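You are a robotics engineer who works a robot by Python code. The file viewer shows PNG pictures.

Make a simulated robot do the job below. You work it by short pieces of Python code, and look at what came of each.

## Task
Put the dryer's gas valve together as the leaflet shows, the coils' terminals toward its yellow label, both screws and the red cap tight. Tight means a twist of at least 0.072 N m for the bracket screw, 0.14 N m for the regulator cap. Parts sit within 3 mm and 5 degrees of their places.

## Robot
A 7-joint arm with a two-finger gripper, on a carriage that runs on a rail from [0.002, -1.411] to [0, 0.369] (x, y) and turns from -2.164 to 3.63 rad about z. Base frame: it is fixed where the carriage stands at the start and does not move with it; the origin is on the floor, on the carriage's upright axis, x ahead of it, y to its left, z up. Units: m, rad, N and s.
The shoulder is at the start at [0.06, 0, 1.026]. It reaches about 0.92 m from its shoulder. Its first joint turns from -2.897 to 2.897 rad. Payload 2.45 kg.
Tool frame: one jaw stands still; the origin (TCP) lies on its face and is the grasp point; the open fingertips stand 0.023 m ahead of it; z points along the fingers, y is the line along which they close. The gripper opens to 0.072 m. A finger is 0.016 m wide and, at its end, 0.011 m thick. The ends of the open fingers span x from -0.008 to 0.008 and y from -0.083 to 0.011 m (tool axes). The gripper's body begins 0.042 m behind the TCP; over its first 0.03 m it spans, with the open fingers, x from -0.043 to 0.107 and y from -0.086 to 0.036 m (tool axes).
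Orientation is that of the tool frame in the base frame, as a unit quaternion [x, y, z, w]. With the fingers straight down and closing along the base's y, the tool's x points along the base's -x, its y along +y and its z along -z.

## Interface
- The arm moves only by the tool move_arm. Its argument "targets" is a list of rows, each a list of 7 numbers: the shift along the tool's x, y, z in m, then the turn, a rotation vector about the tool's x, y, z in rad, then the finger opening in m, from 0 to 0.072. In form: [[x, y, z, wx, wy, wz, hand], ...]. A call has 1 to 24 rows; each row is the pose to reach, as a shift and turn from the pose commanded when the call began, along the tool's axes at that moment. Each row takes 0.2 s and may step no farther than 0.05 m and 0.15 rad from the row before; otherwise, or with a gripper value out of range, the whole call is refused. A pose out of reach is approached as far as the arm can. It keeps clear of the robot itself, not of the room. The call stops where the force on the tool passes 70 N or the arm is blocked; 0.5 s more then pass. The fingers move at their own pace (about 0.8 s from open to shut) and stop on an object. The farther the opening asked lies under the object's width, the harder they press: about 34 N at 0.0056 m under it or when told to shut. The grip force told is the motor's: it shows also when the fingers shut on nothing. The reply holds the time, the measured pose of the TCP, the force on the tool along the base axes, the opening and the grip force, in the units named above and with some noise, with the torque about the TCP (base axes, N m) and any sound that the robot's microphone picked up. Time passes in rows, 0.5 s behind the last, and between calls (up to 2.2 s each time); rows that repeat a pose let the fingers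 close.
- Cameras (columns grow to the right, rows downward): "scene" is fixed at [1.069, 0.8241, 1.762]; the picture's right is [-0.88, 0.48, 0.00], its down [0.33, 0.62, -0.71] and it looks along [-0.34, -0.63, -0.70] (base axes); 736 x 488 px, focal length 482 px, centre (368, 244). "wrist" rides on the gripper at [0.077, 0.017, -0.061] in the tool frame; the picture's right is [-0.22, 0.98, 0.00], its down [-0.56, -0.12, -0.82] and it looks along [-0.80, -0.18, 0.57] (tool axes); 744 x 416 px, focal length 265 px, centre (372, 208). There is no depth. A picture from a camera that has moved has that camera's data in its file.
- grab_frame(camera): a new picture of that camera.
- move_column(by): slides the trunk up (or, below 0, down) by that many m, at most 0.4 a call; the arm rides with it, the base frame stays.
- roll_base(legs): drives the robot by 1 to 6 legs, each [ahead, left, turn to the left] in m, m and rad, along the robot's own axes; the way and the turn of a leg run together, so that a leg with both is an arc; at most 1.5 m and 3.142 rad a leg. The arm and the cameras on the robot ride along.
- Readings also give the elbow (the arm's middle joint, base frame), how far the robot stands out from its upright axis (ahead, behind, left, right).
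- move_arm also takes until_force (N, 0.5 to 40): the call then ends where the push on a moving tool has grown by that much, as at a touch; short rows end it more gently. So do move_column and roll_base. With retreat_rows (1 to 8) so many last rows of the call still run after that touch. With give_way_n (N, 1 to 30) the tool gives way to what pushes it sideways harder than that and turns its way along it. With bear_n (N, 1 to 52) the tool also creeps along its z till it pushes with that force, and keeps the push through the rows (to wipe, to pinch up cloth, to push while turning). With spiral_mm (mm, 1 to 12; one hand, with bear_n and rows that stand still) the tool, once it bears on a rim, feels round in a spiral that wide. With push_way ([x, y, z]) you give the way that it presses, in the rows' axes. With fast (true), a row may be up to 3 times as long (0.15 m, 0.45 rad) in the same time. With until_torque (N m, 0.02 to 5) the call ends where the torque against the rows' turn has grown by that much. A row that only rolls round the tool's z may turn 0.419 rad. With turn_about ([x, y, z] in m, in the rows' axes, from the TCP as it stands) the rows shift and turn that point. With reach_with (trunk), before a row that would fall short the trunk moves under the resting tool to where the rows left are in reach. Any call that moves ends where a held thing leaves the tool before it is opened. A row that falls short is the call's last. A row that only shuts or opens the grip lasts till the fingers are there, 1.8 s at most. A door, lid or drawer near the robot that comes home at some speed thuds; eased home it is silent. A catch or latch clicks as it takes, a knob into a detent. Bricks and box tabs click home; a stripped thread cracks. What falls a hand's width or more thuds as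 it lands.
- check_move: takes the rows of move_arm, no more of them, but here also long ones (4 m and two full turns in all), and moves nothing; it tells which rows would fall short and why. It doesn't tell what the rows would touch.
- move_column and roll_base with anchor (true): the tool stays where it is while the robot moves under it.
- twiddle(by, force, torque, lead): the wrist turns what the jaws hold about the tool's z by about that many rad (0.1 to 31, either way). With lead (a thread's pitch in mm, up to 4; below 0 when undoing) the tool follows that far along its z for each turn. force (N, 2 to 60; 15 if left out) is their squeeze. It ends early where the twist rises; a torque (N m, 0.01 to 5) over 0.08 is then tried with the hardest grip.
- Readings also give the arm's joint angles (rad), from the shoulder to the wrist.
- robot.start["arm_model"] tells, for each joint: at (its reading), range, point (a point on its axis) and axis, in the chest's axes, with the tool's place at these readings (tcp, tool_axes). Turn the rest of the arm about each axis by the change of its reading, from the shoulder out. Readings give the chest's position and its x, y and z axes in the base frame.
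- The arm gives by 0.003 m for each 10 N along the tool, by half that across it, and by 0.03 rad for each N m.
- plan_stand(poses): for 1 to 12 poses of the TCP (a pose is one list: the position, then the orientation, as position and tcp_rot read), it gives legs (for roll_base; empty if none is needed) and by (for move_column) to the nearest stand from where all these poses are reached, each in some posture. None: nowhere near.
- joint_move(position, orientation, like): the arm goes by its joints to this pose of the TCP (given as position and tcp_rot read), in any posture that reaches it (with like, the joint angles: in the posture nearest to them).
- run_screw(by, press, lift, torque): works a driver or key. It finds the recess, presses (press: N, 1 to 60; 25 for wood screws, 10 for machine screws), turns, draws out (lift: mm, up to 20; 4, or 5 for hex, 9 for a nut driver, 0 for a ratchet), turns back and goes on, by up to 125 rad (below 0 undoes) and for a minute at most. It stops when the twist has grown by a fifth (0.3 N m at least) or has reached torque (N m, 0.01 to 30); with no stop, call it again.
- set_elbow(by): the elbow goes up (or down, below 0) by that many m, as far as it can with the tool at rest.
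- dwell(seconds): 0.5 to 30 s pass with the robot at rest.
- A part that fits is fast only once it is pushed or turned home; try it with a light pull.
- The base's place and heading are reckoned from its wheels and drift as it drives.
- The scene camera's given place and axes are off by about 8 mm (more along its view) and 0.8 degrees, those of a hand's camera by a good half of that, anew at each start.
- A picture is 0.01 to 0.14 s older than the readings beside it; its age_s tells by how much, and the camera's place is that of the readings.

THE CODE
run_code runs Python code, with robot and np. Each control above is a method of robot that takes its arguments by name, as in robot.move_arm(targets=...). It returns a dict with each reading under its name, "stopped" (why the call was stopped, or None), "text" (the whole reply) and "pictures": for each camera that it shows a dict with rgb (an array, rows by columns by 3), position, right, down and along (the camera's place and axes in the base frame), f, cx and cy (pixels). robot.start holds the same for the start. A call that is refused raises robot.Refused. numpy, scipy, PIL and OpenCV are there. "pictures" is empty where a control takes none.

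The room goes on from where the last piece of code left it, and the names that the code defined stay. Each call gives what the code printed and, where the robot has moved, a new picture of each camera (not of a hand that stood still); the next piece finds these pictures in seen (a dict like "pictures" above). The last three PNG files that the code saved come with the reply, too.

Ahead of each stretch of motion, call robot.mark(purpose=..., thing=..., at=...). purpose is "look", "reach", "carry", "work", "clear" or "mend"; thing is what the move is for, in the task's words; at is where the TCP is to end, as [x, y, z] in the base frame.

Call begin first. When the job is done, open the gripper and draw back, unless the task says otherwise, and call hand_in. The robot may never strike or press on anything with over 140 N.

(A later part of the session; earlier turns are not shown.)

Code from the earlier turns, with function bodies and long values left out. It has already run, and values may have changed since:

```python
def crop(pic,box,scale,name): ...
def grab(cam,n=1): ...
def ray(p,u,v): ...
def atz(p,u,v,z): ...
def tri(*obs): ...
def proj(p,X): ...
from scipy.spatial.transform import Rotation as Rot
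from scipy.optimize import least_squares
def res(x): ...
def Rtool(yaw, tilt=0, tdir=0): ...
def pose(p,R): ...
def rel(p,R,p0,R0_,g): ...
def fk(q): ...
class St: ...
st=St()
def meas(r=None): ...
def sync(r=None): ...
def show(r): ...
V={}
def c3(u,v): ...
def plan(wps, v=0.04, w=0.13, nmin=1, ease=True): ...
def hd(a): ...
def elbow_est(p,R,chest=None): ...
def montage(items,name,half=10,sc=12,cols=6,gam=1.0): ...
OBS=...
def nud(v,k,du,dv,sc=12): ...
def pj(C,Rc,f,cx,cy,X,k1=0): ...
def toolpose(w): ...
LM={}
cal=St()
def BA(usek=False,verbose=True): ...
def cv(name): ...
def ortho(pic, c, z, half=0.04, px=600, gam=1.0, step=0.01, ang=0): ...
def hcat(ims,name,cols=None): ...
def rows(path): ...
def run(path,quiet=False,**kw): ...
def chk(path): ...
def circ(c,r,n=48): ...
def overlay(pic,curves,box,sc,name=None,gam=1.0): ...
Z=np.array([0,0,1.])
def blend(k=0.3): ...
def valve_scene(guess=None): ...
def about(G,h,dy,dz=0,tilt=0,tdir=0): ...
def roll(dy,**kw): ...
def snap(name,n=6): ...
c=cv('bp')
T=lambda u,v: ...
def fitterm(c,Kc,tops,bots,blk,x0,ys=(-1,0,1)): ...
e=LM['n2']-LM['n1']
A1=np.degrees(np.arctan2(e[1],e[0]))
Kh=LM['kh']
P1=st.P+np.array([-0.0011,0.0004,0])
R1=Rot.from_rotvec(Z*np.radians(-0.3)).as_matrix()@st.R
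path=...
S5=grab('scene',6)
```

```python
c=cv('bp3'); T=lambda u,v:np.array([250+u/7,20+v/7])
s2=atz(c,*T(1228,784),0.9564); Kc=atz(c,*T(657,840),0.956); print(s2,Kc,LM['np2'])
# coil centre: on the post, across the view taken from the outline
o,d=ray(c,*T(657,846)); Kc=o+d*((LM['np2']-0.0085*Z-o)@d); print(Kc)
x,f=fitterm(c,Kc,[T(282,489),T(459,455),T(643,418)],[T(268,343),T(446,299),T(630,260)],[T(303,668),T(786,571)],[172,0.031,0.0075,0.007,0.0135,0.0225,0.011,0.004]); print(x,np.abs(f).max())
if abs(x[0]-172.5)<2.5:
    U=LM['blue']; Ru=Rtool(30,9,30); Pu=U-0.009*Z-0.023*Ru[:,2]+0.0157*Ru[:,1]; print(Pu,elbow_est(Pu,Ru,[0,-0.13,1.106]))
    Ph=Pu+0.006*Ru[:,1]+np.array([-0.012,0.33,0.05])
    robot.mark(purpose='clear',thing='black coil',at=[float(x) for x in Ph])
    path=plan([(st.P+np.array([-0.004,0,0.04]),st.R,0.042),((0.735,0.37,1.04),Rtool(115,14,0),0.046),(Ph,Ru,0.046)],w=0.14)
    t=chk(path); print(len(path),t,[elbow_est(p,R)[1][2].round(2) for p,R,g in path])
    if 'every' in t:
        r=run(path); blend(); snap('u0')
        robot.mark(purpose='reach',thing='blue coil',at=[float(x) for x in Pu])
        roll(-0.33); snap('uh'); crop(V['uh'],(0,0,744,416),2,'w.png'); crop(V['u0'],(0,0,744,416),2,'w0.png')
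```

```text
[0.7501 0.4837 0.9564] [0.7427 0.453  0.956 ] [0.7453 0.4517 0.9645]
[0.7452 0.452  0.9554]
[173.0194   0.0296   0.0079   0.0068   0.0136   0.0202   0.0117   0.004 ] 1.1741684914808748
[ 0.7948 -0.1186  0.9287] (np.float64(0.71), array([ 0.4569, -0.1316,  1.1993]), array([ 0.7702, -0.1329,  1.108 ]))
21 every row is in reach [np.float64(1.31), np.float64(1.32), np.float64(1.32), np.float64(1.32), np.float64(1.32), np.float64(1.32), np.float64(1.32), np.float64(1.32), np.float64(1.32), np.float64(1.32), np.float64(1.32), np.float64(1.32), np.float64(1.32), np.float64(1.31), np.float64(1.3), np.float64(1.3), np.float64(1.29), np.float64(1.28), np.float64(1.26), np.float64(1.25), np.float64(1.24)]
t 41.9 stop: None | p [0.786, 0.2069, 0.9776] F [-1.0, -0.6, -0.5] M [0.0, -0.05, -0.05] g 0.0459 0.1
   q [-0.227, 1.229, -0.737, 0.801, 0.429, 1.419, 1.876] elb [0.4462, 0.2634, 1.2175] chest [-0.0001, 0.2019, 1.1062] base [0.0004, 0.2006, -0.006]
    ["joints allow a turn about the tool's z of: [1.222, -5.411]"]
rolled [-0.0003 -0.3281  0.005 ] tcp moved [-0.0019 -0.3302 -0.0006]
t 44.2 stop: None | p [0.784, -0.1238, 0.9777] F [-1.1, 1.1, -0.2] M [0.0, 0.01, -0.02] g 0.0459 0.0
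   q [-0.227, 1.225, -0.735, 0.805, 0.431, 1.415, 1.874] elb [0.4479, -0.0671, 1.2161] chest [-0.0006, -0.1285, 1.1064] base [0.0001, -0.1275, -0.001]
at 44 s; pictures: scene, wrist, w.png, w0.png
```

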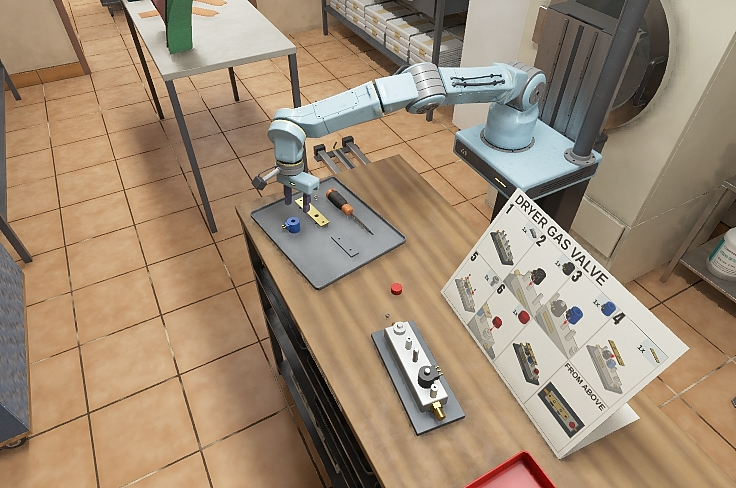

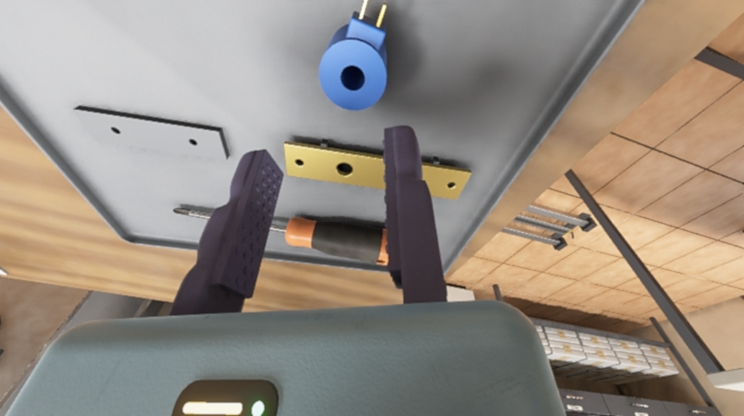

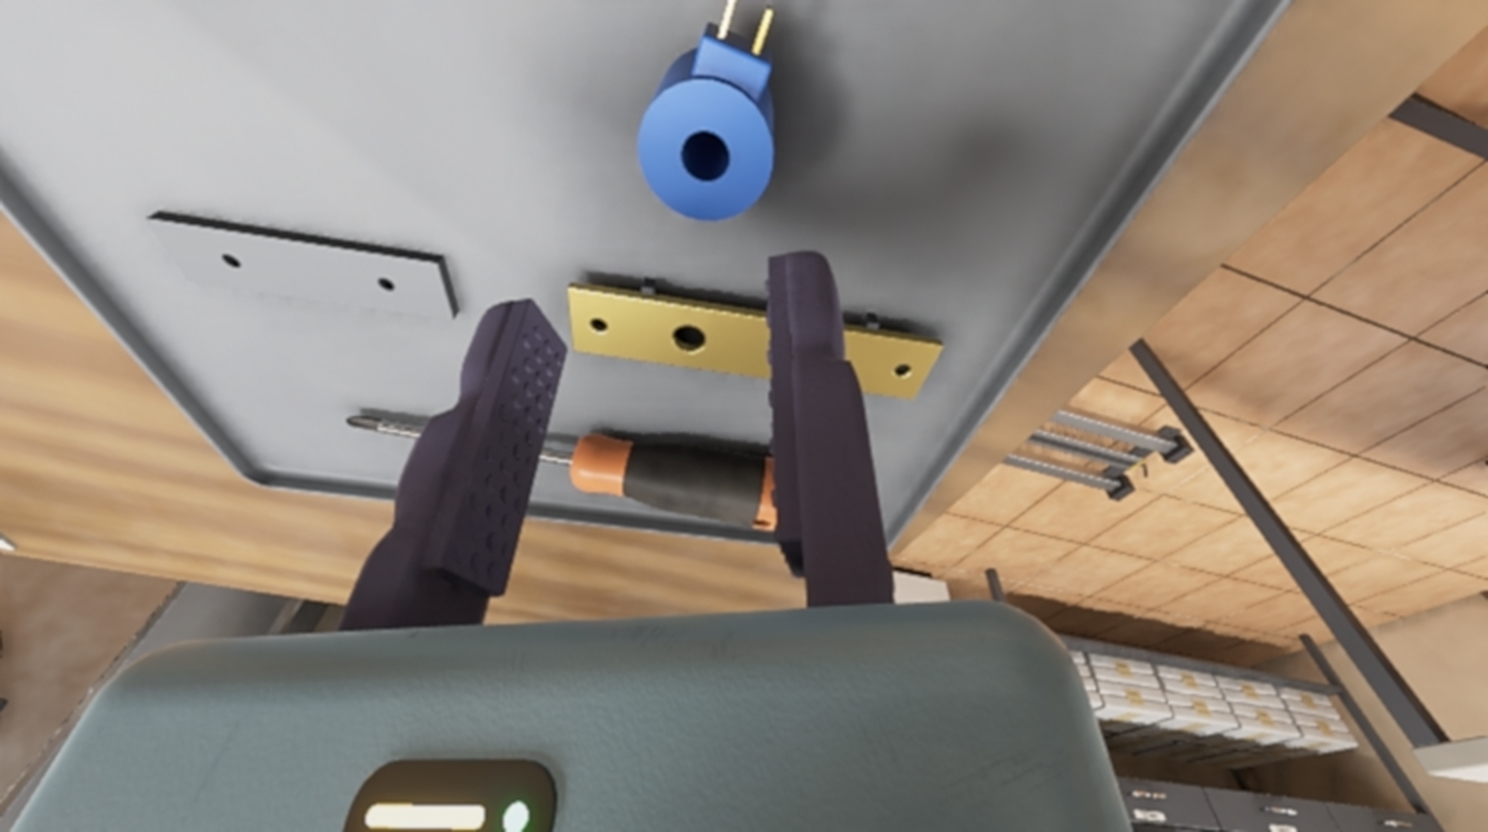

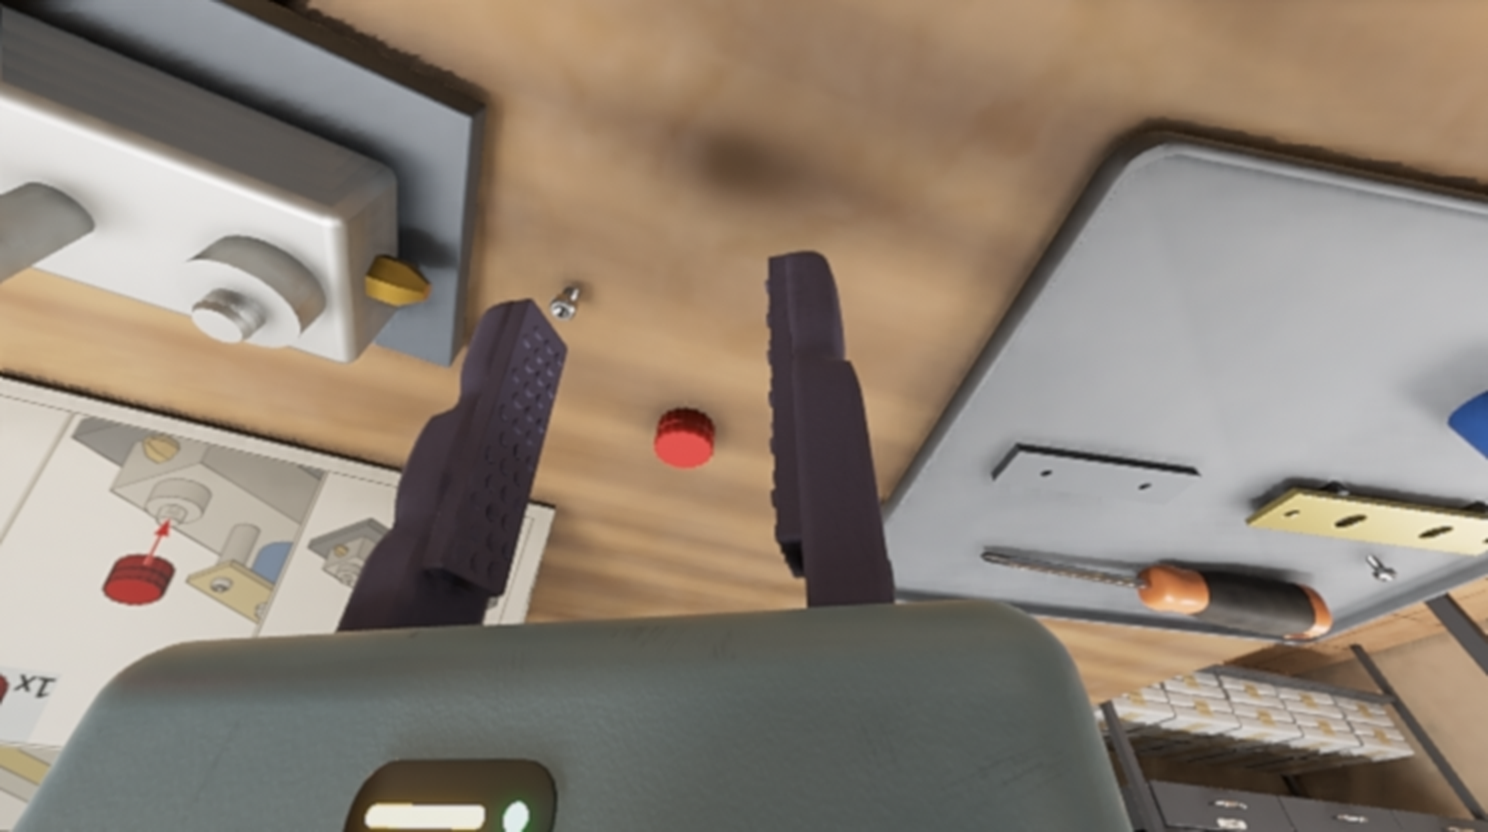

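```python
OBS['u0']={k:(u/2,v/2) for k,(u,v) in dict(cap=(684.5,446),gh2=(1046,473),gh1=(1145,486),bh4=(1292,514),bh3=(1351,522),bh2=(1436,533),tip=(981,555),nreg=(217,324)).items()}
OBS['uh']={k:(u/2,v/2) for k,(u,v) in dict(blue=(705.5,156.5),gh2=(232,261),gh1=(386.5,284),bh4=(599,326),bh3=(689,339),bh1=(902,371.5),tip=(346,421)).items()}
montage([(v+':'+k,V[v],uv) for v in ('u0','uh') for k,uv in OBS[v].items()],'m1.png',half=14,sc=7,cols=7,gam=0.8)
BA(verbose=True)
c=cv('uh'); U=LM['blue']
hcat([ortho(c,U,U[2],0.04,700,0.8),ortho(c,U,U[2]-0.0036,0.04,700,0.8),ortho(c,U,U[2]-0.0072,0.04,700,0.8),ortho(c,(LM['bh1']+LM['bh4'])/2,LM['bh3'][2],0.08,700,0.8)],'o.png',2)
```

```text
cost 22.382562239960563 127 cw [-0.0051  0.0004  0.0099 -0.0065  0.0017 -0.007 ] sd [0.0002 0.0004 0.0005 0.0017 0.0015 0.0015] C [ 0.0702  0.0104 -0.0559] 
cs [-0.0025 -0.0066  0.013  -0.0026  0.0003 -0.0003] ex [ 0.0009 -0.0081 -0.     -0.     -0.0774 -0.    ] 
dg [[ 0.0002  0.001   0.0006]
 [ 0.0006 -0.0005  0.0007]
 [ 0.0001 -0.0003  0.0002]
 [-0.      0.      0.    ]]
dv [[ 0.      0.      0.      0.0006 -0.0002  0.    ]
 [ 0.     -0.0002 -0.0001 -0.0001 -0.0001 -0.0008]
 [ 0.0002  0.     -0.0001 -0.0002 -0.0008  0.0001]
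 [-0.0001  0.     -0.     -0.0001  0.0001  0.0003]
 [-0.0001  0.0001  0.0001  0.0003  0.0006 -0.0003]
 [-0.     -0.      0.     -0.0002 -0.     -0.    ]
 [ 0.0001  0.     -0.0003  0.0007 -0.0002 -0.    ]
 [-0.     -0.      0.      0.0002  0.0012  0.0004]
 [-0.0001  0.      0.0003  0.0005 -0.0001  0.0001]]
S {}
start {}
rolled {}
vh {}
vh2 {}
va {}
r2 {}
bp {}
u0 {}
uh {}
F {5: [0.0, 0.9]}
bh1 [ 0.7326 -0.1935  0.8955] [0.0008 0.0008 0.001 ]
bh2 [ 0.728  -0.1623  0.8951] [0.0008 0.0009 0.0009]
bh3 [ 0.7206 -0.1149  0.8953] [0.0007 0.0006 0.0009]
bh4 [ 0.7156 -0.0834  0.8951] [0.0007 0.0006 0.0008]
black [0.8512 0.1951 0.9097] [0.0008 0.0009 0.0008]
blue [ 0.7907 -0.104   0.9142] [0.0006 0.0006 0.0009]
cap [0.6597 0.2032 0.8928] [0.001  0.0009 0.0009]
gh1 [ 0.7043 -0.0102  0.8897] [0.0007 0.0007 0.0008]
gh2 [0.6966 0.0392 0.8897] [0.0007 0.0007 0.0007]
kh [0.7464 0.4512 1.0056] [0.0013 0.0011 0.0006]
leaf [0.5719 0.2577 0.8854] [0.001 0.001 0.001]
n1 [0.7344 0.3726 0.9563] [0.0011 0.001  0.0006]
n2 [0.7491 0.4835 0.9563] [0.0013 0.0011 0.0007]
np1 [0.739  0.4039 0.9647] [0.0011 0.001  0.0006]
np2 [0.7455 0.4516 0.9644] [0.0012 0.001  0.0006]
nreg [0.7286 0.3294 0.9448] [0.001  0.0009 0.0006]
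pc1 [0.7654 0.285  0.8932] [0.0009 0.0009 0.0009]
pc2 [0.6799 0.3356 0.8929] [0.0011 0.0009 0.001 ]
st1 [0.763  0.3782 0.9565] [0.0011 0.0009 0.0007]
st2 [0.8198 0.4745 0.9565] [0.0013 0.0011 0.0007]
tip [0.6199 0.0191 0.89  ] [0.0008 0.0007 0.0008]
at 44 s; pictures: m1.png, o.png
```

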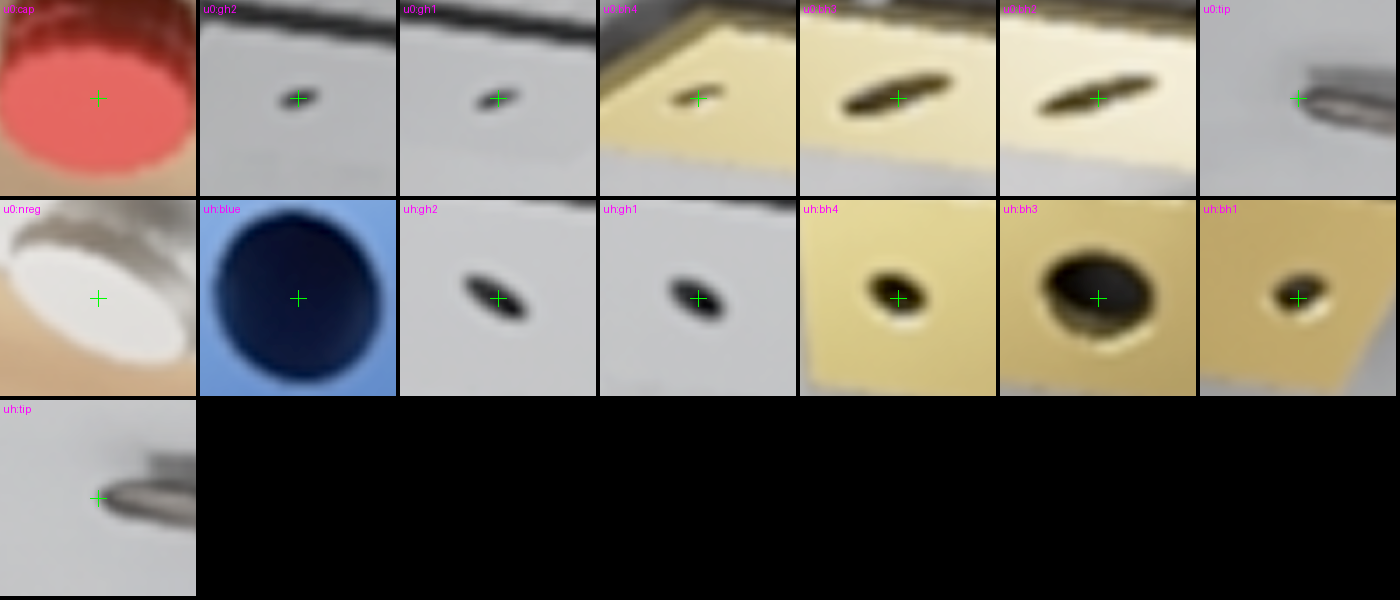

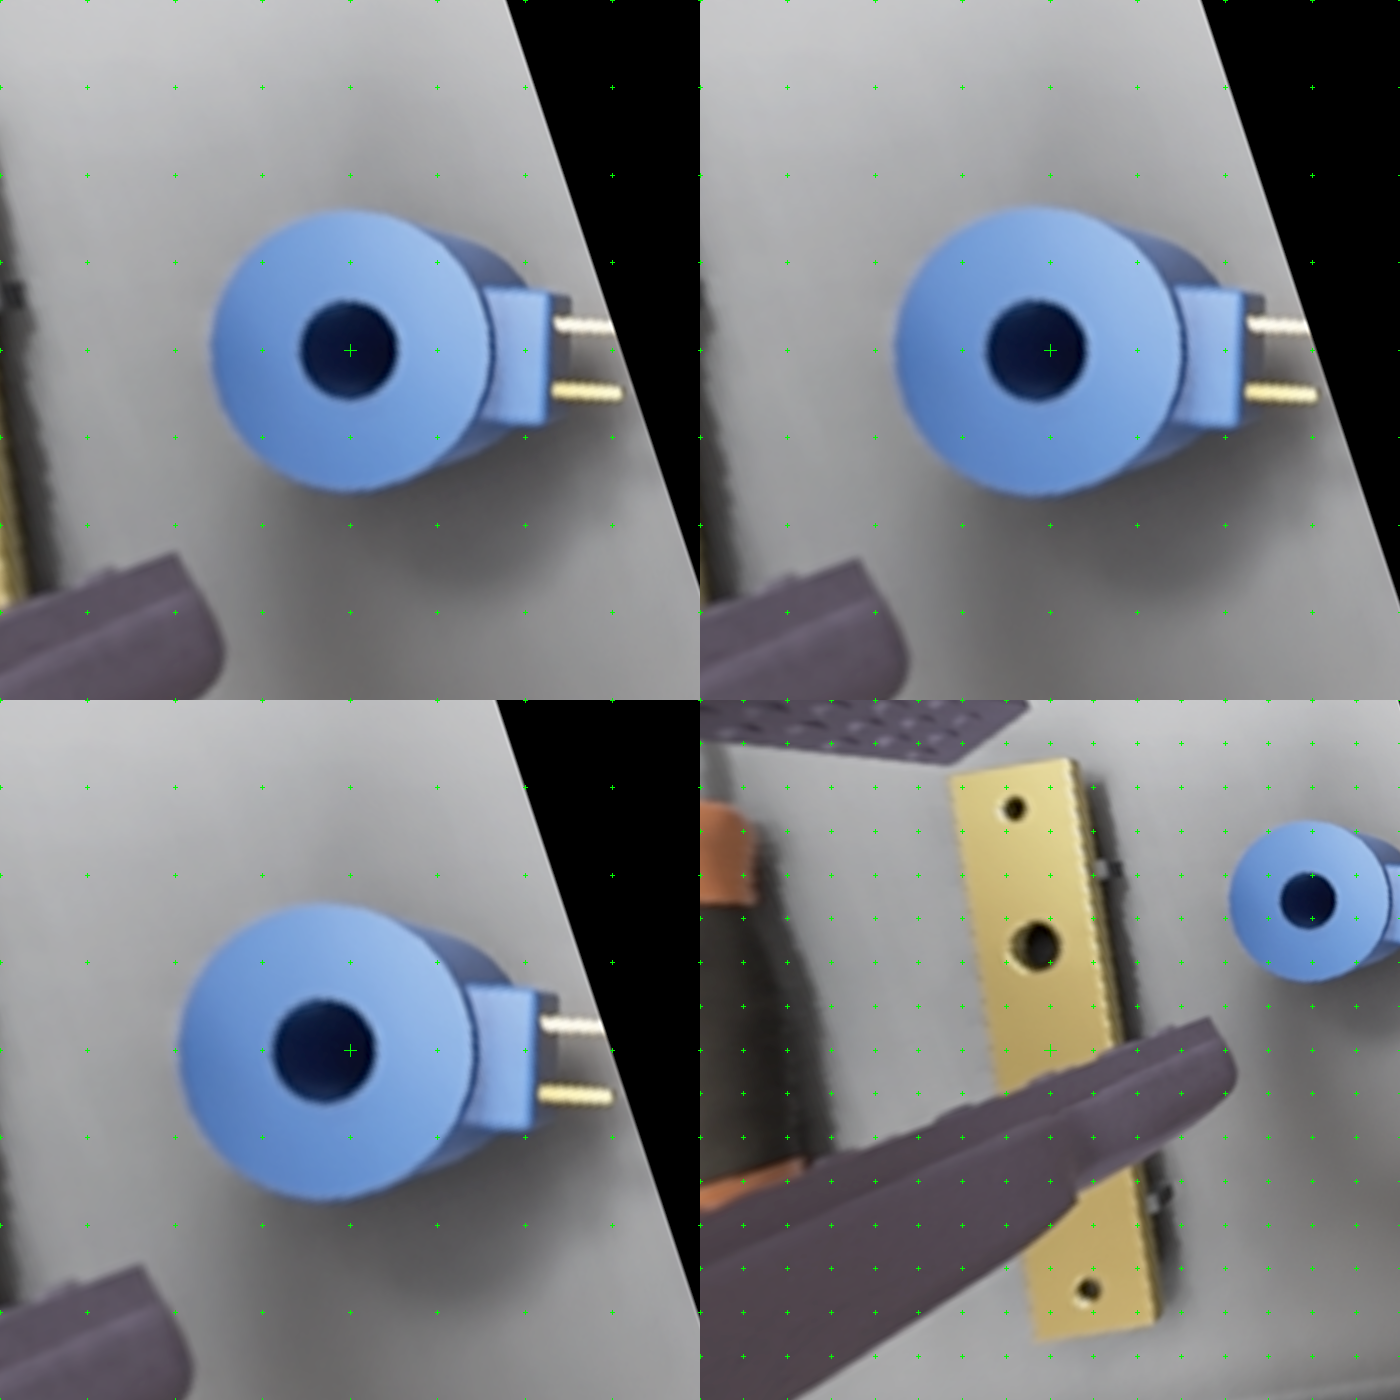

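```python
nud('u0','cap',0,12,7); nud('u0','nreg',0,4,7)
st.P=st.P+0.7*(cal.vp['uh'][0]-st.P)
Ru=Rtool(27.5,9,27.5); y=Ru[:,1]; Pu=U-0.010*Z-0.023*Ru[:,2]+0.0158*y-0.0005*hd(27.5)
robot.mark(purpose='reach',thing='blue coil',at=[float(x) for x in Pu])
path=[(Pu+0.006*y+np.array([-0.005,0,0.036]),Ru,0.046),(Pu+0.005*y+0.018*Z,Ru,0.044),(Pu+0.004*y+0.006*Z,Ru,0.042),(Pu+0.0025*y,Ru,0.040)]
print(chk(path)); r=run(path); snap('ug0'); c=cv('ug0')
def dark_center(pic,uv,rad,thr=0.5):
    im=pic['rgb'].astype(float).sum(2); u0,v0=int(uv[0]),int(uv[1]); vs,us=np.mgrid[max(v0-rad,0):v0+rad+1,u0-rad:u0+rad+1]; p=im[vs,us]; m=(us+.5-uv[0])**2+(vs+.5-uv[1])**2<=rad*rad
    lo=p[m].min(); hi=np.percentile(p[m],85); w=np.clip((lo+(hi-lo)*(thr+0.15)-p)/((hi-lo)*0.3),0,1)*m
    return np.array([((us+.5)*w).sum(),((vs+.5)*w).sum()])/w.sum(),w.sum()
uv,ar=dark_center(c,proj(c,U),26); U2=atz(c,*uv,U[2]); P_,R_=toolpose(V['ug0']); Ut=R_.T@(U2-P_); print(U2,ar,Ut)
if np.linalg.norm(U2-U)<0.003 and 350<ar<1000:
    Pt=st.P+(Ut[1]+0.0158)*y
    r=run([(Pt,Ru,0.035),(Pt,Ru,0.024)]); snap('ug'); c=cv('ug')
overlay(c,[circ(U2,0.016),circ(U2,0.0056),circ(U2-0.0295*Z,0.016)],(240,20,460,240),6,'w.png',0.8)
```

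```text
every row is in reach
t 45.5 stop: None | p [0.7951, -0.1229, 0.9269] F [0.1, -0.1, 0.6] M [0.01, -0.02, 0.01] g 0.0388 0.0
   q [-0.201, 1.33, -0.724, 0.717, 0.473, 1.37, 1.953] elb [0.4555, -0.0768, 1.1768] chest [0.0008, -0.1302, 1.1061] base [0.0025, -0.1292, -0.001]
    ["joints allow a turn about the tool's z of: [1.222, -5.411]"]
[ 0.7892 -0.1047  0.9142] 736.0021645021646 [ 0.0014 -0.0191  0.0132]
t 46.3 stop: None | p [0.7939, -0.1199, 0.9275] F [-0.5, 0.1, 0.4] M [0.0, -0.02, 0.0] g 0.0313 33.8
   q [-0.209, 1.323, -0.723, 0.737, 0.476, 1.36, 1.953] elb [0.4547, -0.0701, 1.1769] chest [0.0008, -0.1302, 1.1061] base [0.0025, -0.1291, -0.001]
    ["joints allow a turn about the tool's z of: [1.222, -5.411]"]
at 46 s; pictures: scene, wrist, w.png
```

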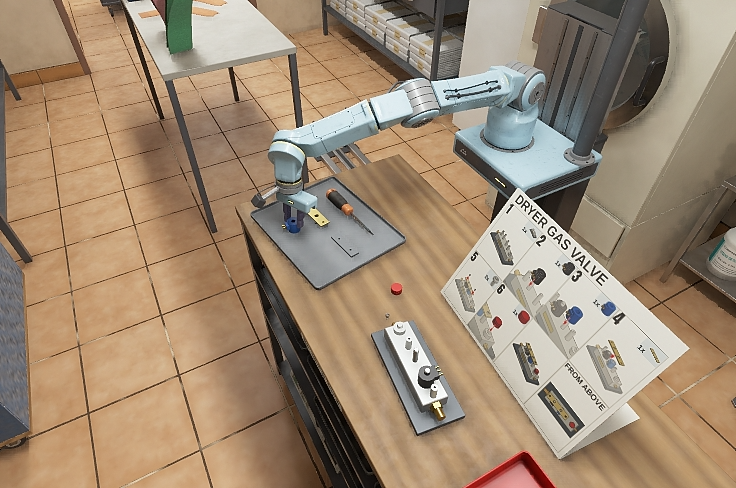

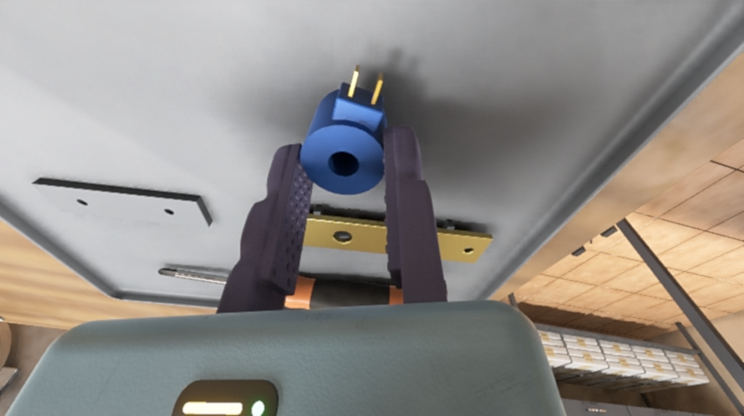

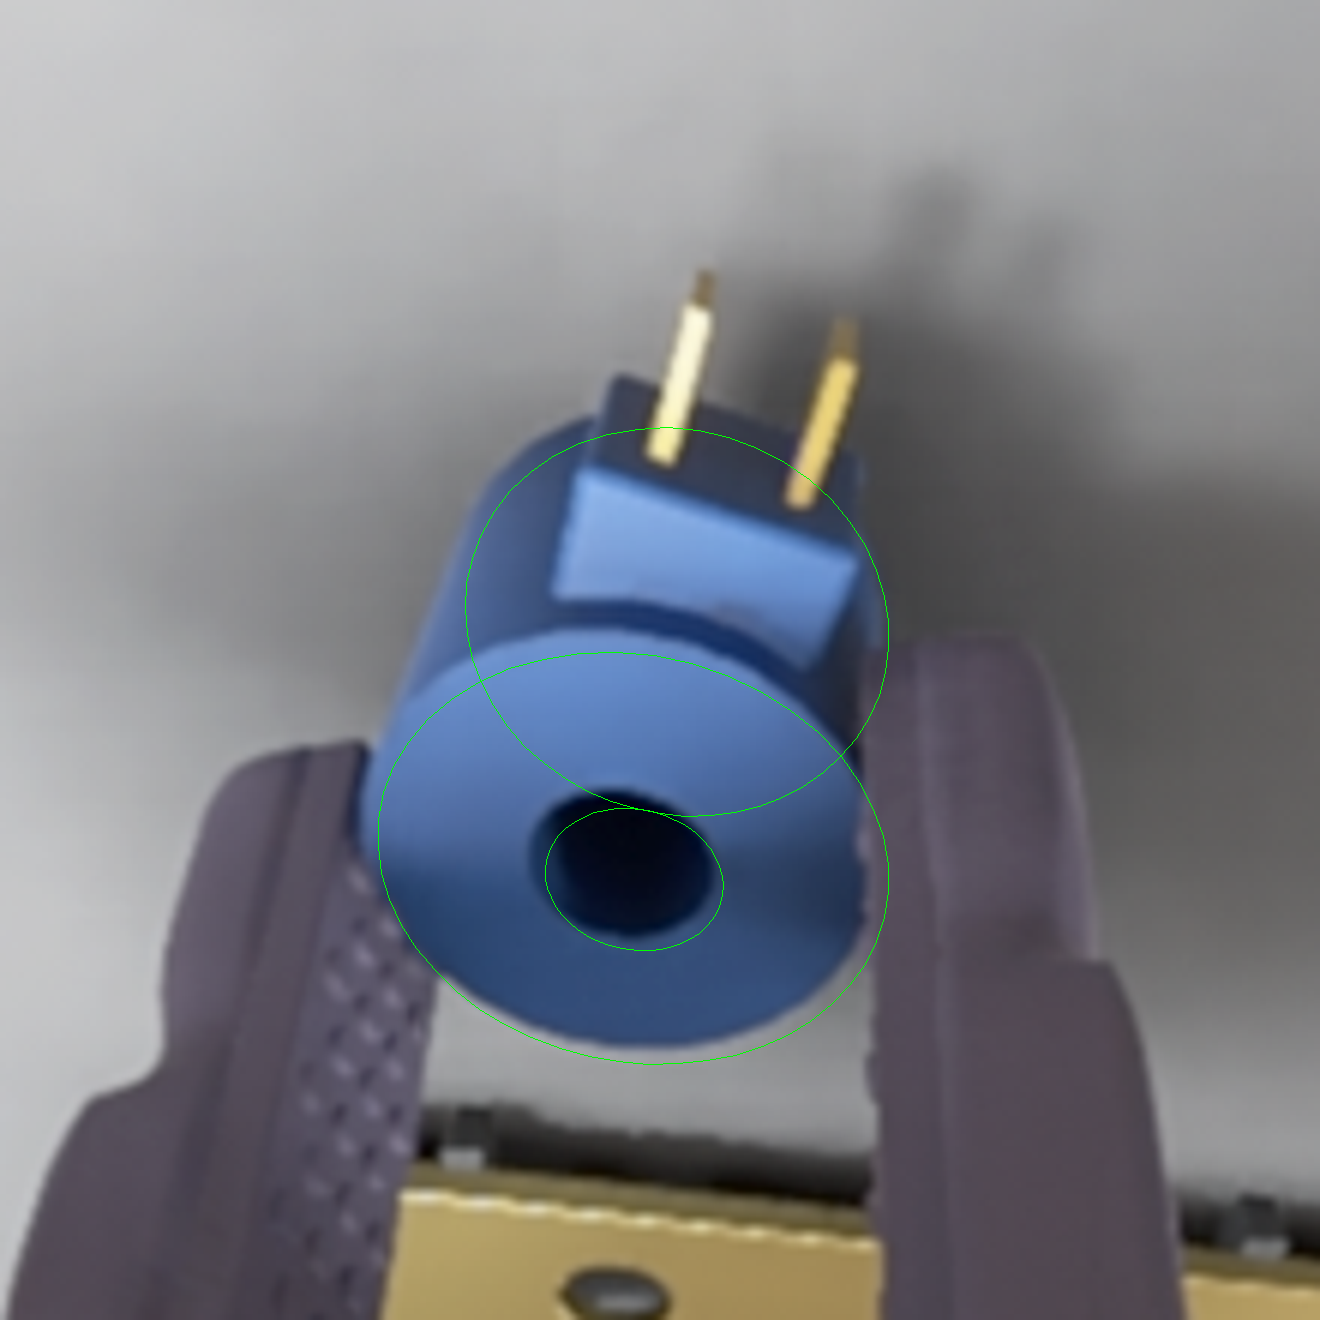

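```python
from scipy.ndimage import map_coordinates, gaussian_filter
def tcam(name):
    w=V[name]; return dict(w,position=cal.C,right=cal.R[:,0],down=cal.R[:,1],along=cal.R[:,2])
def edgefit(pic,model,x0,sig,rng=(5,2.5,1.5),ming=4,gam=1.0):
    # model(x): list of 3D polylines; finds edges along the normals and fits x
    im=gaussian_filter(255*(pic['rgb']/255.)**gam,(0.5,0.5,0)); x=np.array(x0,float); x0=x.copy(); sig=np.array(sig,float)
    for R_ in rng:
        uvs=[proj(pic,c) for c in model(x)]; tg=np.concatenate([np.gradient(u,axis=0) for u in uvs]); uv=np.concatenate(uvs)
        nr=np.c_[-tg[:,1],tg[:,0]]; nr/=np.linalg.norm(nr,axis=1)[:,None]
        ts=np.arange(-R_-0.5,R_+0.51,0.125); q=uv[:,None]+ts[None,:,None]*nr[:,None]
        pr=np.stack([map_coordinates(im[...,k],[q[...,1]-.5,q[...,0]-.5],order=3,mode='nearest') for k in range(3)],-1)
        g=np.linalg.norm(pr[:,8:]-pr[:,:-8],axis=2); j=g.argmax(1); gm=g.max(1); ok=(gm>ming)&(j>0)&(j<g.shape[1]-1)
        tgt=uv+ts[4:-4][j][:,None]*nr
        f=lambda x:np.r_[(((np.concatenate([proj(pic,c) for c in model(x)])-tgt)*nr).sum(1))[ok]/0.4,(x-x0)/sig]
        s=least_squares(f,x,x_scale=sig,loss='cauchy'); x=s.x
    return x,np.median(np.abs(s.fun[:-len(x)]))*0.4,ok.mean()
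def circn(c,r,n,m=48,a0=0,a1=360,ref=(1,0,0)):
    n=np.array(n,float);n/=np.linalg.norm(n); a=np.array(ref,float);a-=n*(a@n);a/=np.linalg.norm(a);b=np.cross(n,a); t=np.radians(np.linspace(a0,a1,m+1))
    return np.array(c)+r*(np.cos(t)[:,None]*a+np.sin(t)[:,None]*b)
up=Ru.T@Z
mod=lambda x:[circn(x[:3],x[3],up),circn(x[:3],x[4],up,24)]
x,e,k=edgefit(tcam('ug'),mod,[0.0014,-0.01565,0.0132,0.016,0.0056],[0.003,0.0002,0.003,0.0001,0.001]); print(x,e,k)
Ut=x[:3]
Rp=Rtool(202.3,9,202.3); Pp=LM['np1']+(0.015+0.0295)*Z-Rp@Ut; dy=0.494
robot.mark(purpose='carry',thing='blue coil',at=[float(x) for x in Pp-0.053*Z])
path=plan([(st.P+np.array([-0.006,0,0.035]),Rtool(35,9,35)),(np.array([0.75,-0.095,1.0]),Rtool(115,9,115)),(Pp-[0,dy,0],Rp)],w=0.145,ease=False)
t=chk(path); print(len(path),t,elbow_est(Pp,Rp,[0,0.365,1.106]),elbow_est(Pp-0.053*Z,Rp,[0,0.365,1.106]))
if 'every' in t and len(path)<=24:
    r=run(path); blend(); snap('u1')
```

```text
[ 0.002  -0.0157  0.0138  0.016   0.0057] 0.22456145633406888 0.972972972972973
22 every row is in reach (np.float64(0.713), array([0.4412, 0.4007, 1.2462]), array([0.7631, 0.4308, 1.2018])) (np.float64(0.708), array([0.4476, 0.4013, 1.227 ]), array([0.7631, 0.4308, 1.1488]))
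t 51.2 stop: None | p [0.7361, -0.0749, 1.0227] F [0.0, 0.1, 0.2] M [0.01, -0.01, 0.0] g 0.0308 33.2
   q [-0.145, 1.133, -0.161, 0.693, -0.456, 1.775, -0.892] elb [0.4396, -0.082, 1.2447] chest [0.0009, -0.1303, 1.1061] base [0.0025, -0.1291, -0.001]
    ["joints allow a turn about the tool's z of: [4.887, -2.269]"]
at 51 s; pictures: scene, wrist
```

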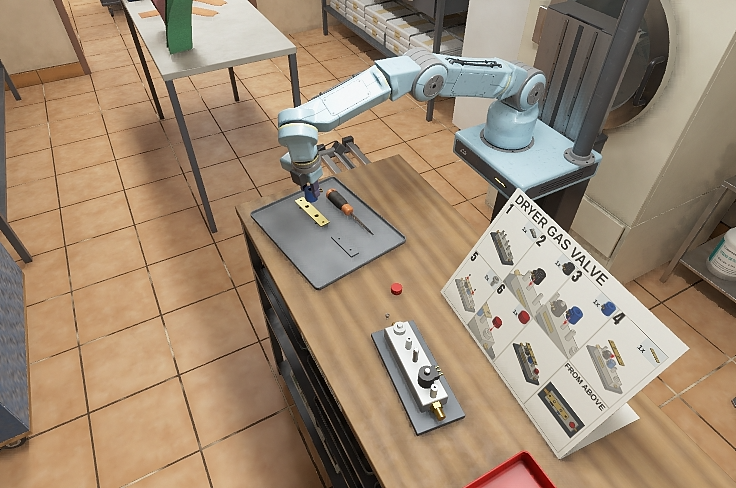

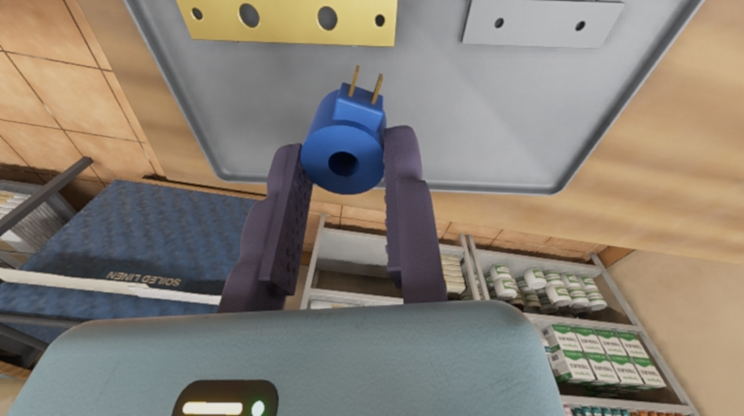

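```python
roll(0.494); snap('up1'); S5=grab('scene',6)
crop(V['up1'],(150,0,550,220),3.8,'w.png'); crop(S5,(370,290,470,390),10,'s.png'); crop(V['u1'],(150,0,650,70),3,'w0.png')
```

```text
rolled [-0.0011  0.4923 -0.007 ] tcp moved [-0.0002  0.4934 -0.0008]
t 54.3 stop: None | p [0.7364, 0.4191, 1.0217] F [0.1, -0.4, -1.5] M [-0.01, 0.02, -0.01] g 0.0308 33.2
   q [-0.145, 1.133, -0.161, 0.693, -0.456, 1.775, -0.892] elb [0.4391, 0.4138, 1.2421] chest [0.0004, 0.3668, 1.1083] base [0.0014, 0.3632, -0.008]
at 54 s; pictures: scene, wrist, w.png, s.png, w0.png
```

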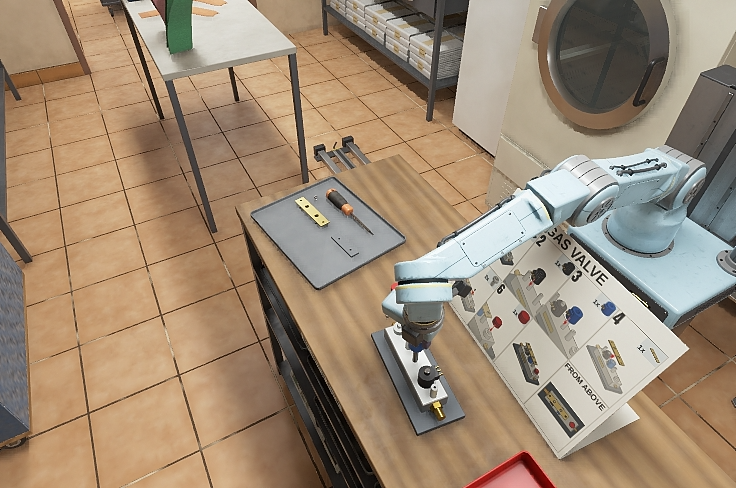

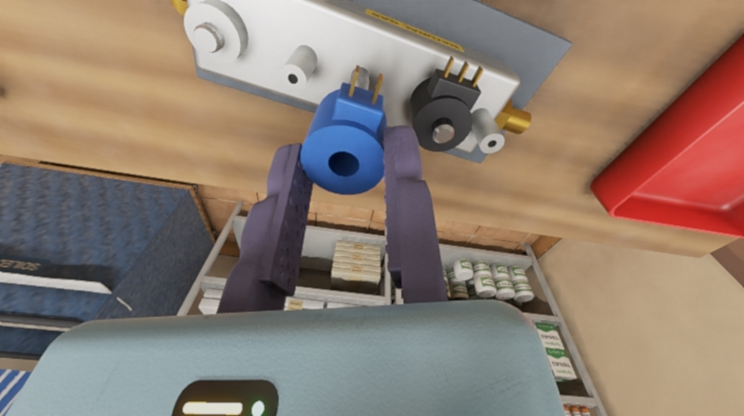

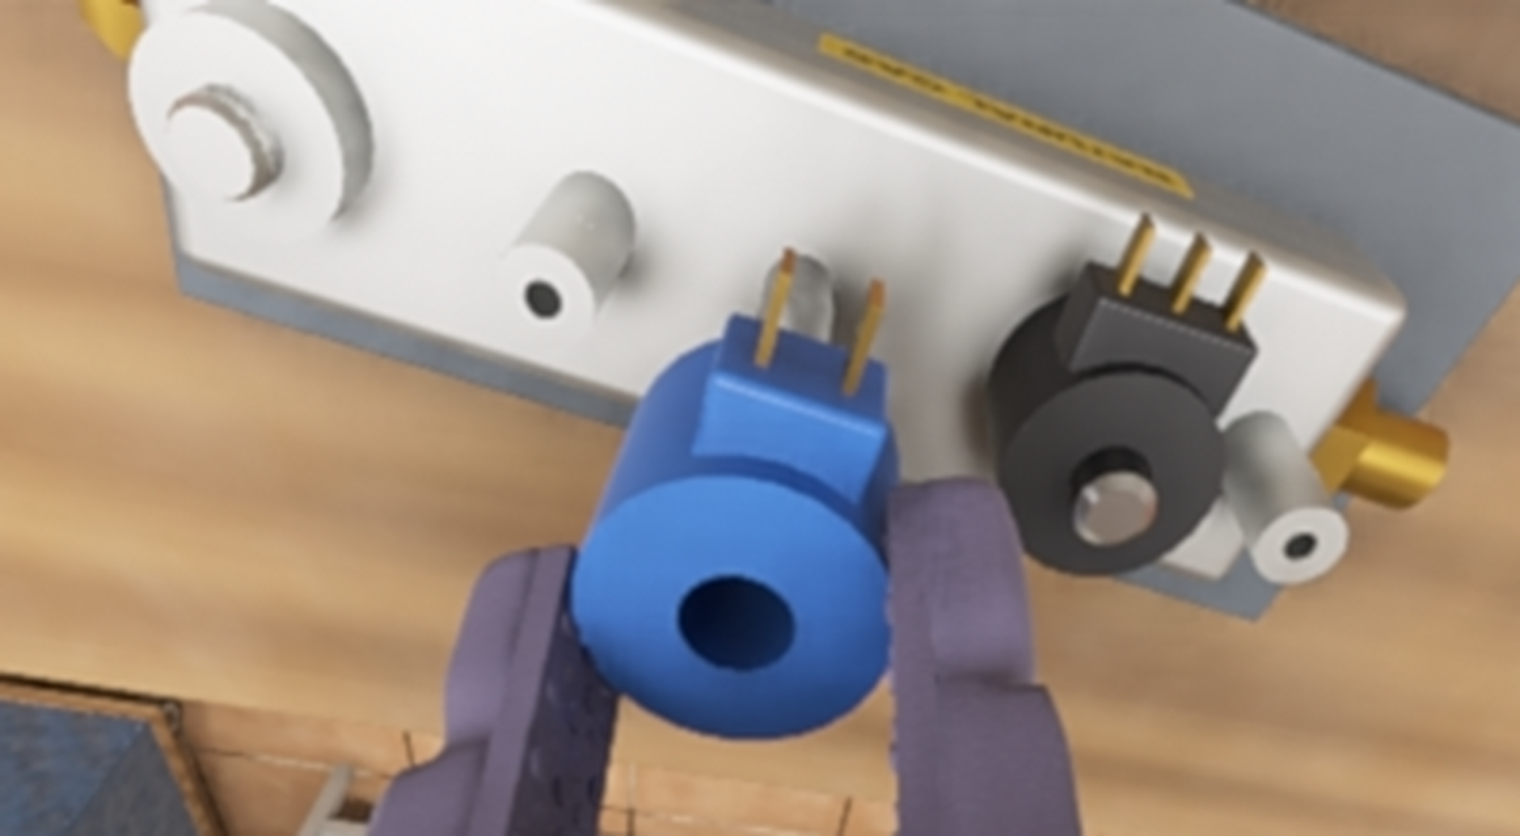

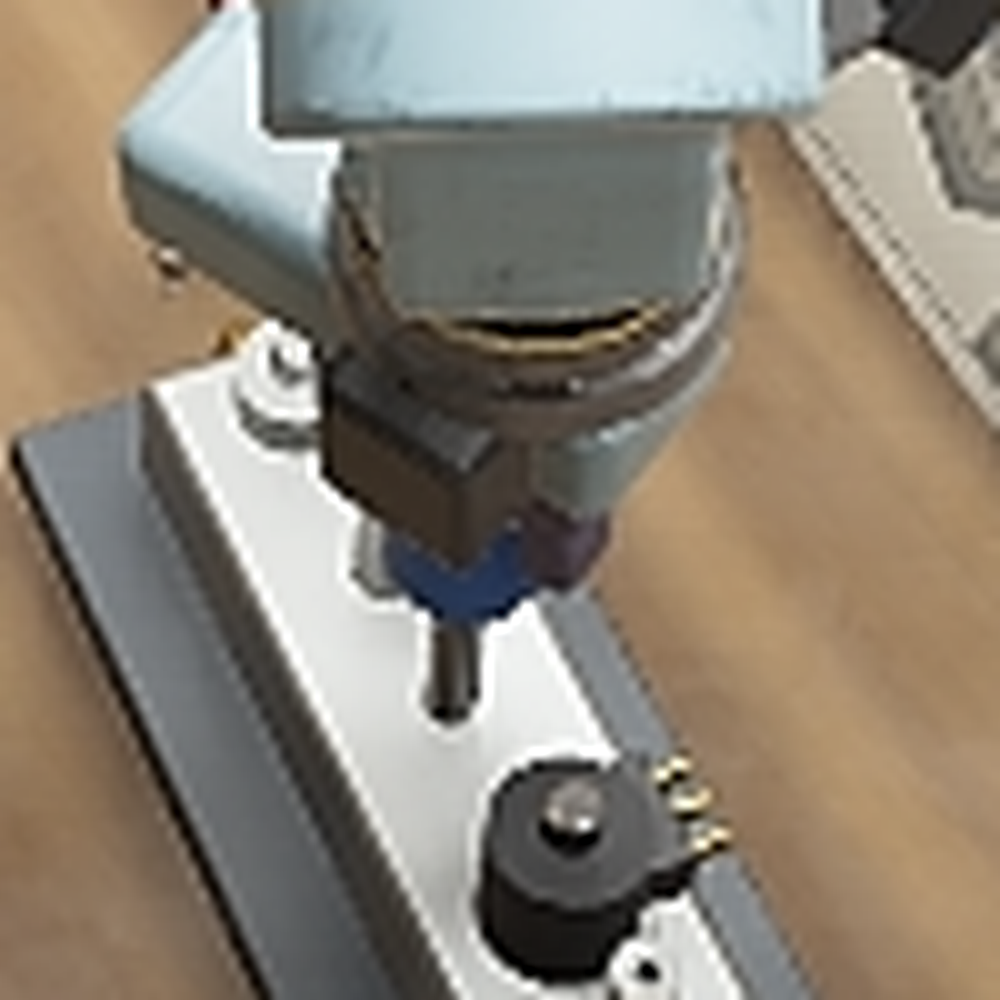

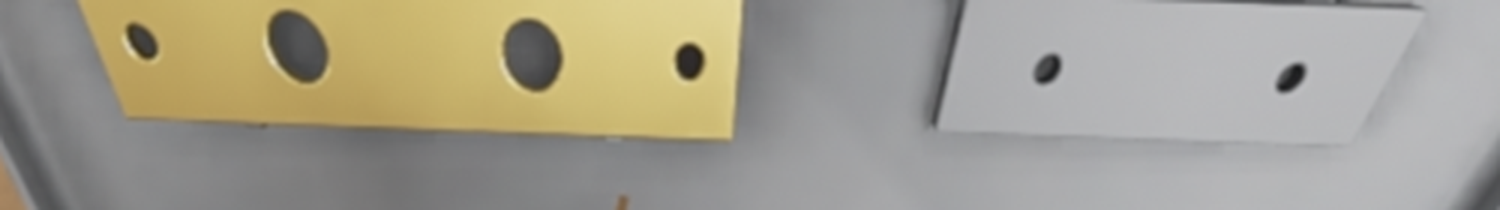

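```python
OBS['u1']={k:(150+u/3,v/3) for k,(u,v) in dict(bh1=(141,42),bh2=(297,48),bh3=(532,56),bh4=(689,62),gh1=(1047.5,69),gh2=(1291,78)).items()}
OBS['up1']={k:(150+u/3.8,v/3.8) for k,(u,v) in dict(n1=(543,298.5),n2=(1300,545),np2=(1114,510),nreg=(210,153)).items()}
BA(verbose=False); print({k:LM[k] for k in ('n1','np1','np2','n2')})
P_,R_=cal.vp['up1']; Uw=P_+R_@Ut; print('coil',Uw,'tilt',R_@up,P_,st.P)
c=cv('up1'); T=lambda u,v:np.array([150+u/3.8,v/3.8])
x,f=fitterm(c,Uw,[T(785,272),T(876,306)],[T(791,249),T(879,279)],[T(712,374),T(888,430)],[172,0.031,0.0039,0.007,0.0135,0.0225,0.0077,0.004],ys=(-1,1)); print(x,np.abs(f).max())
e=LM['n2']-LM['n1']; A1=np.degrees(np.arctan2(e[1],e[0])); print(A1)
hcat([ortho(c,LM['np2'],0.956-0.0072,0.04,700,0.6,ang=A1-90),ortho(c,Uw,Uw[2]-0.0072,0.04,700,0.8,ang=A1-90)],'o.png',2)
```

```text
cost 29.682964593524705 147 cw [-0.0052  0.0004  0.01   -0.0067  0.0019 -0.0066] sd [0.0002 0.0004 0.0005 0.0016 0.0015 0.0014] C [ 0.0702  0.0103 -0.0559] 
cs [-0.0025 -0.0062  0.013  -0.0021  0.0006 -0.0014] ex [ 0.0009 -0.008  -0.     -0.     -0.0795 -0.    ] 
dg [[-0.      0.0011  0.001 ]
 [ 0.0001 -0.0009  0.0015]
 [-0.0002 -0.0007  0.0009]
 [ 0.     -0.0007  0.0013]
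 [ 0.      0.     -0.    ]]
{'n1': array([0.734 , 0.3728, 0.9561]), 'np1': array([0.7385, 0.404 , 0.9645]), 'np2': array([0.7446, 0.4517, 0.9645]), 'n2': array([0.7486, 0.4836, 0.9562])}
coil [0.7393 0.4039 1.0088] tilt [ 0.0024 -0.0013  1.    ] [0.7373 0.42   1.0221] [0.7365 0.4191 1.0221]
[172.0416   0.0308   0.0039   0.0059   0.0115   0.0229   0.0077   0.0018] 0.3084879701904697
82.47937938881643
at 54 s; pictures: o.png
```

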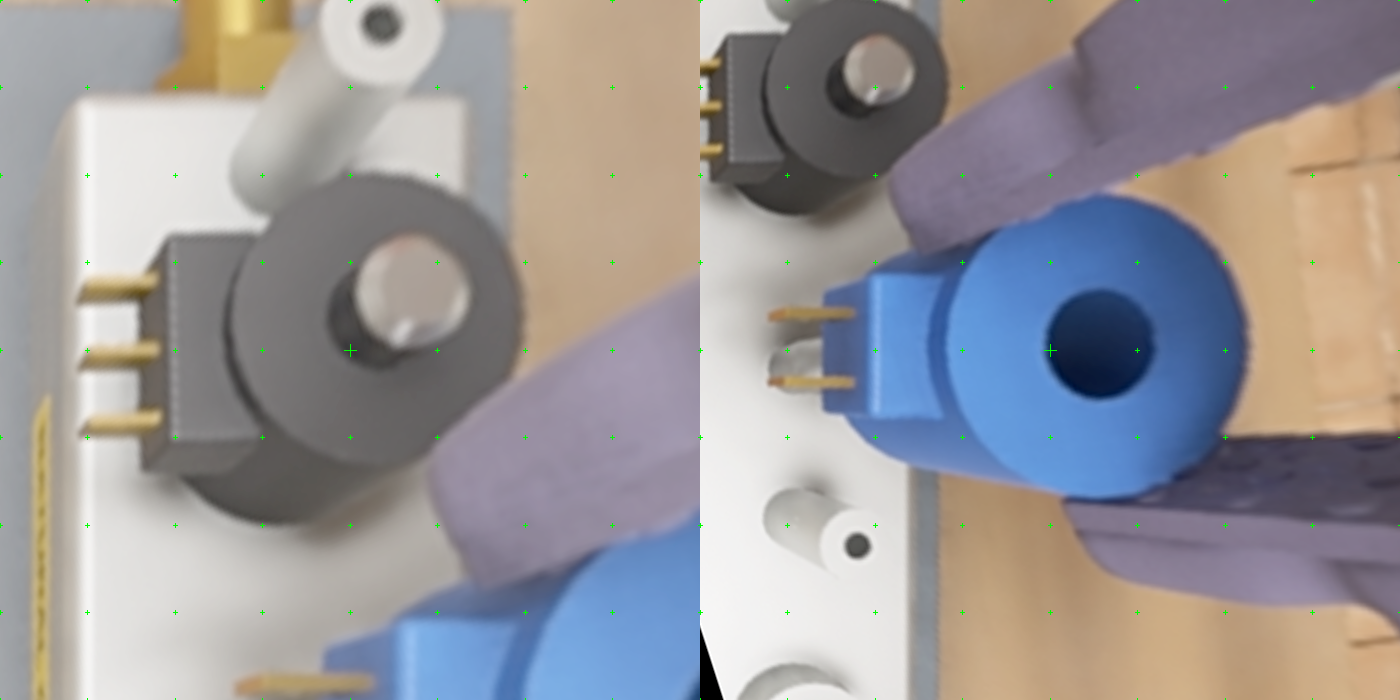

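```python
st.P=cal.vp['up1'][0].copy()
Rz=Rot.from_rotvec(Z*np.radians(0.4)).as_matrix(); R1=Rz@st.R
P1=st.P+st.R@Ut+np.array([-0.0008,0.0002,0])-R1@Ut
robot.mark(purpose='carry',thing='blue coil',at=[float(x) for x in P1-0.053*Z])
path=[(P1-d*Z,R1,0.024) for d in (0.005,0.010,0.014,0.017,0.021,0.026,0.031,0.036,0.041,0.045,0.049,0.052,0.054,0.056,0.058)]
r=run(path,until_force=3.5); print(P1-meas()[0]); snap('up2')
crop(V['up2'],(150,0,550,260),3.8,'w.png')
```

```text
resync; off by [ 0.001  -0.0008  0.0057]
t 57.9 stop: stopped in row 15: the force on the tool changed by as much as was asked; the commanded pose now lies on the row's line, as far along as the tool got | p [0.7374, 0.4194, 0.9698] F [0.1, 0.4, -0.9] M [-0.04, -0.02, -0.01] g 0.0308 32.8
   q [-0.143, 1.18, -0.141, 0.756, -0.405, 1.628, -0.829] elb [0.4474, 0.4173, 1.226] chest [0.0005, 0.3672, 1.1083] base [0.0015, 0.3637, -0.008]
    ["joints allow a turn about the tool's z of: [4.887, -2.269]", "stopped in row 15: the force on the tool changed by as much as was asked; the commanded pose now lies on the row's line, as far along as the tool got"]
[-0.001   0.0008  0.0523]
at 58 s; pictures: scene, wrist, w.png
```

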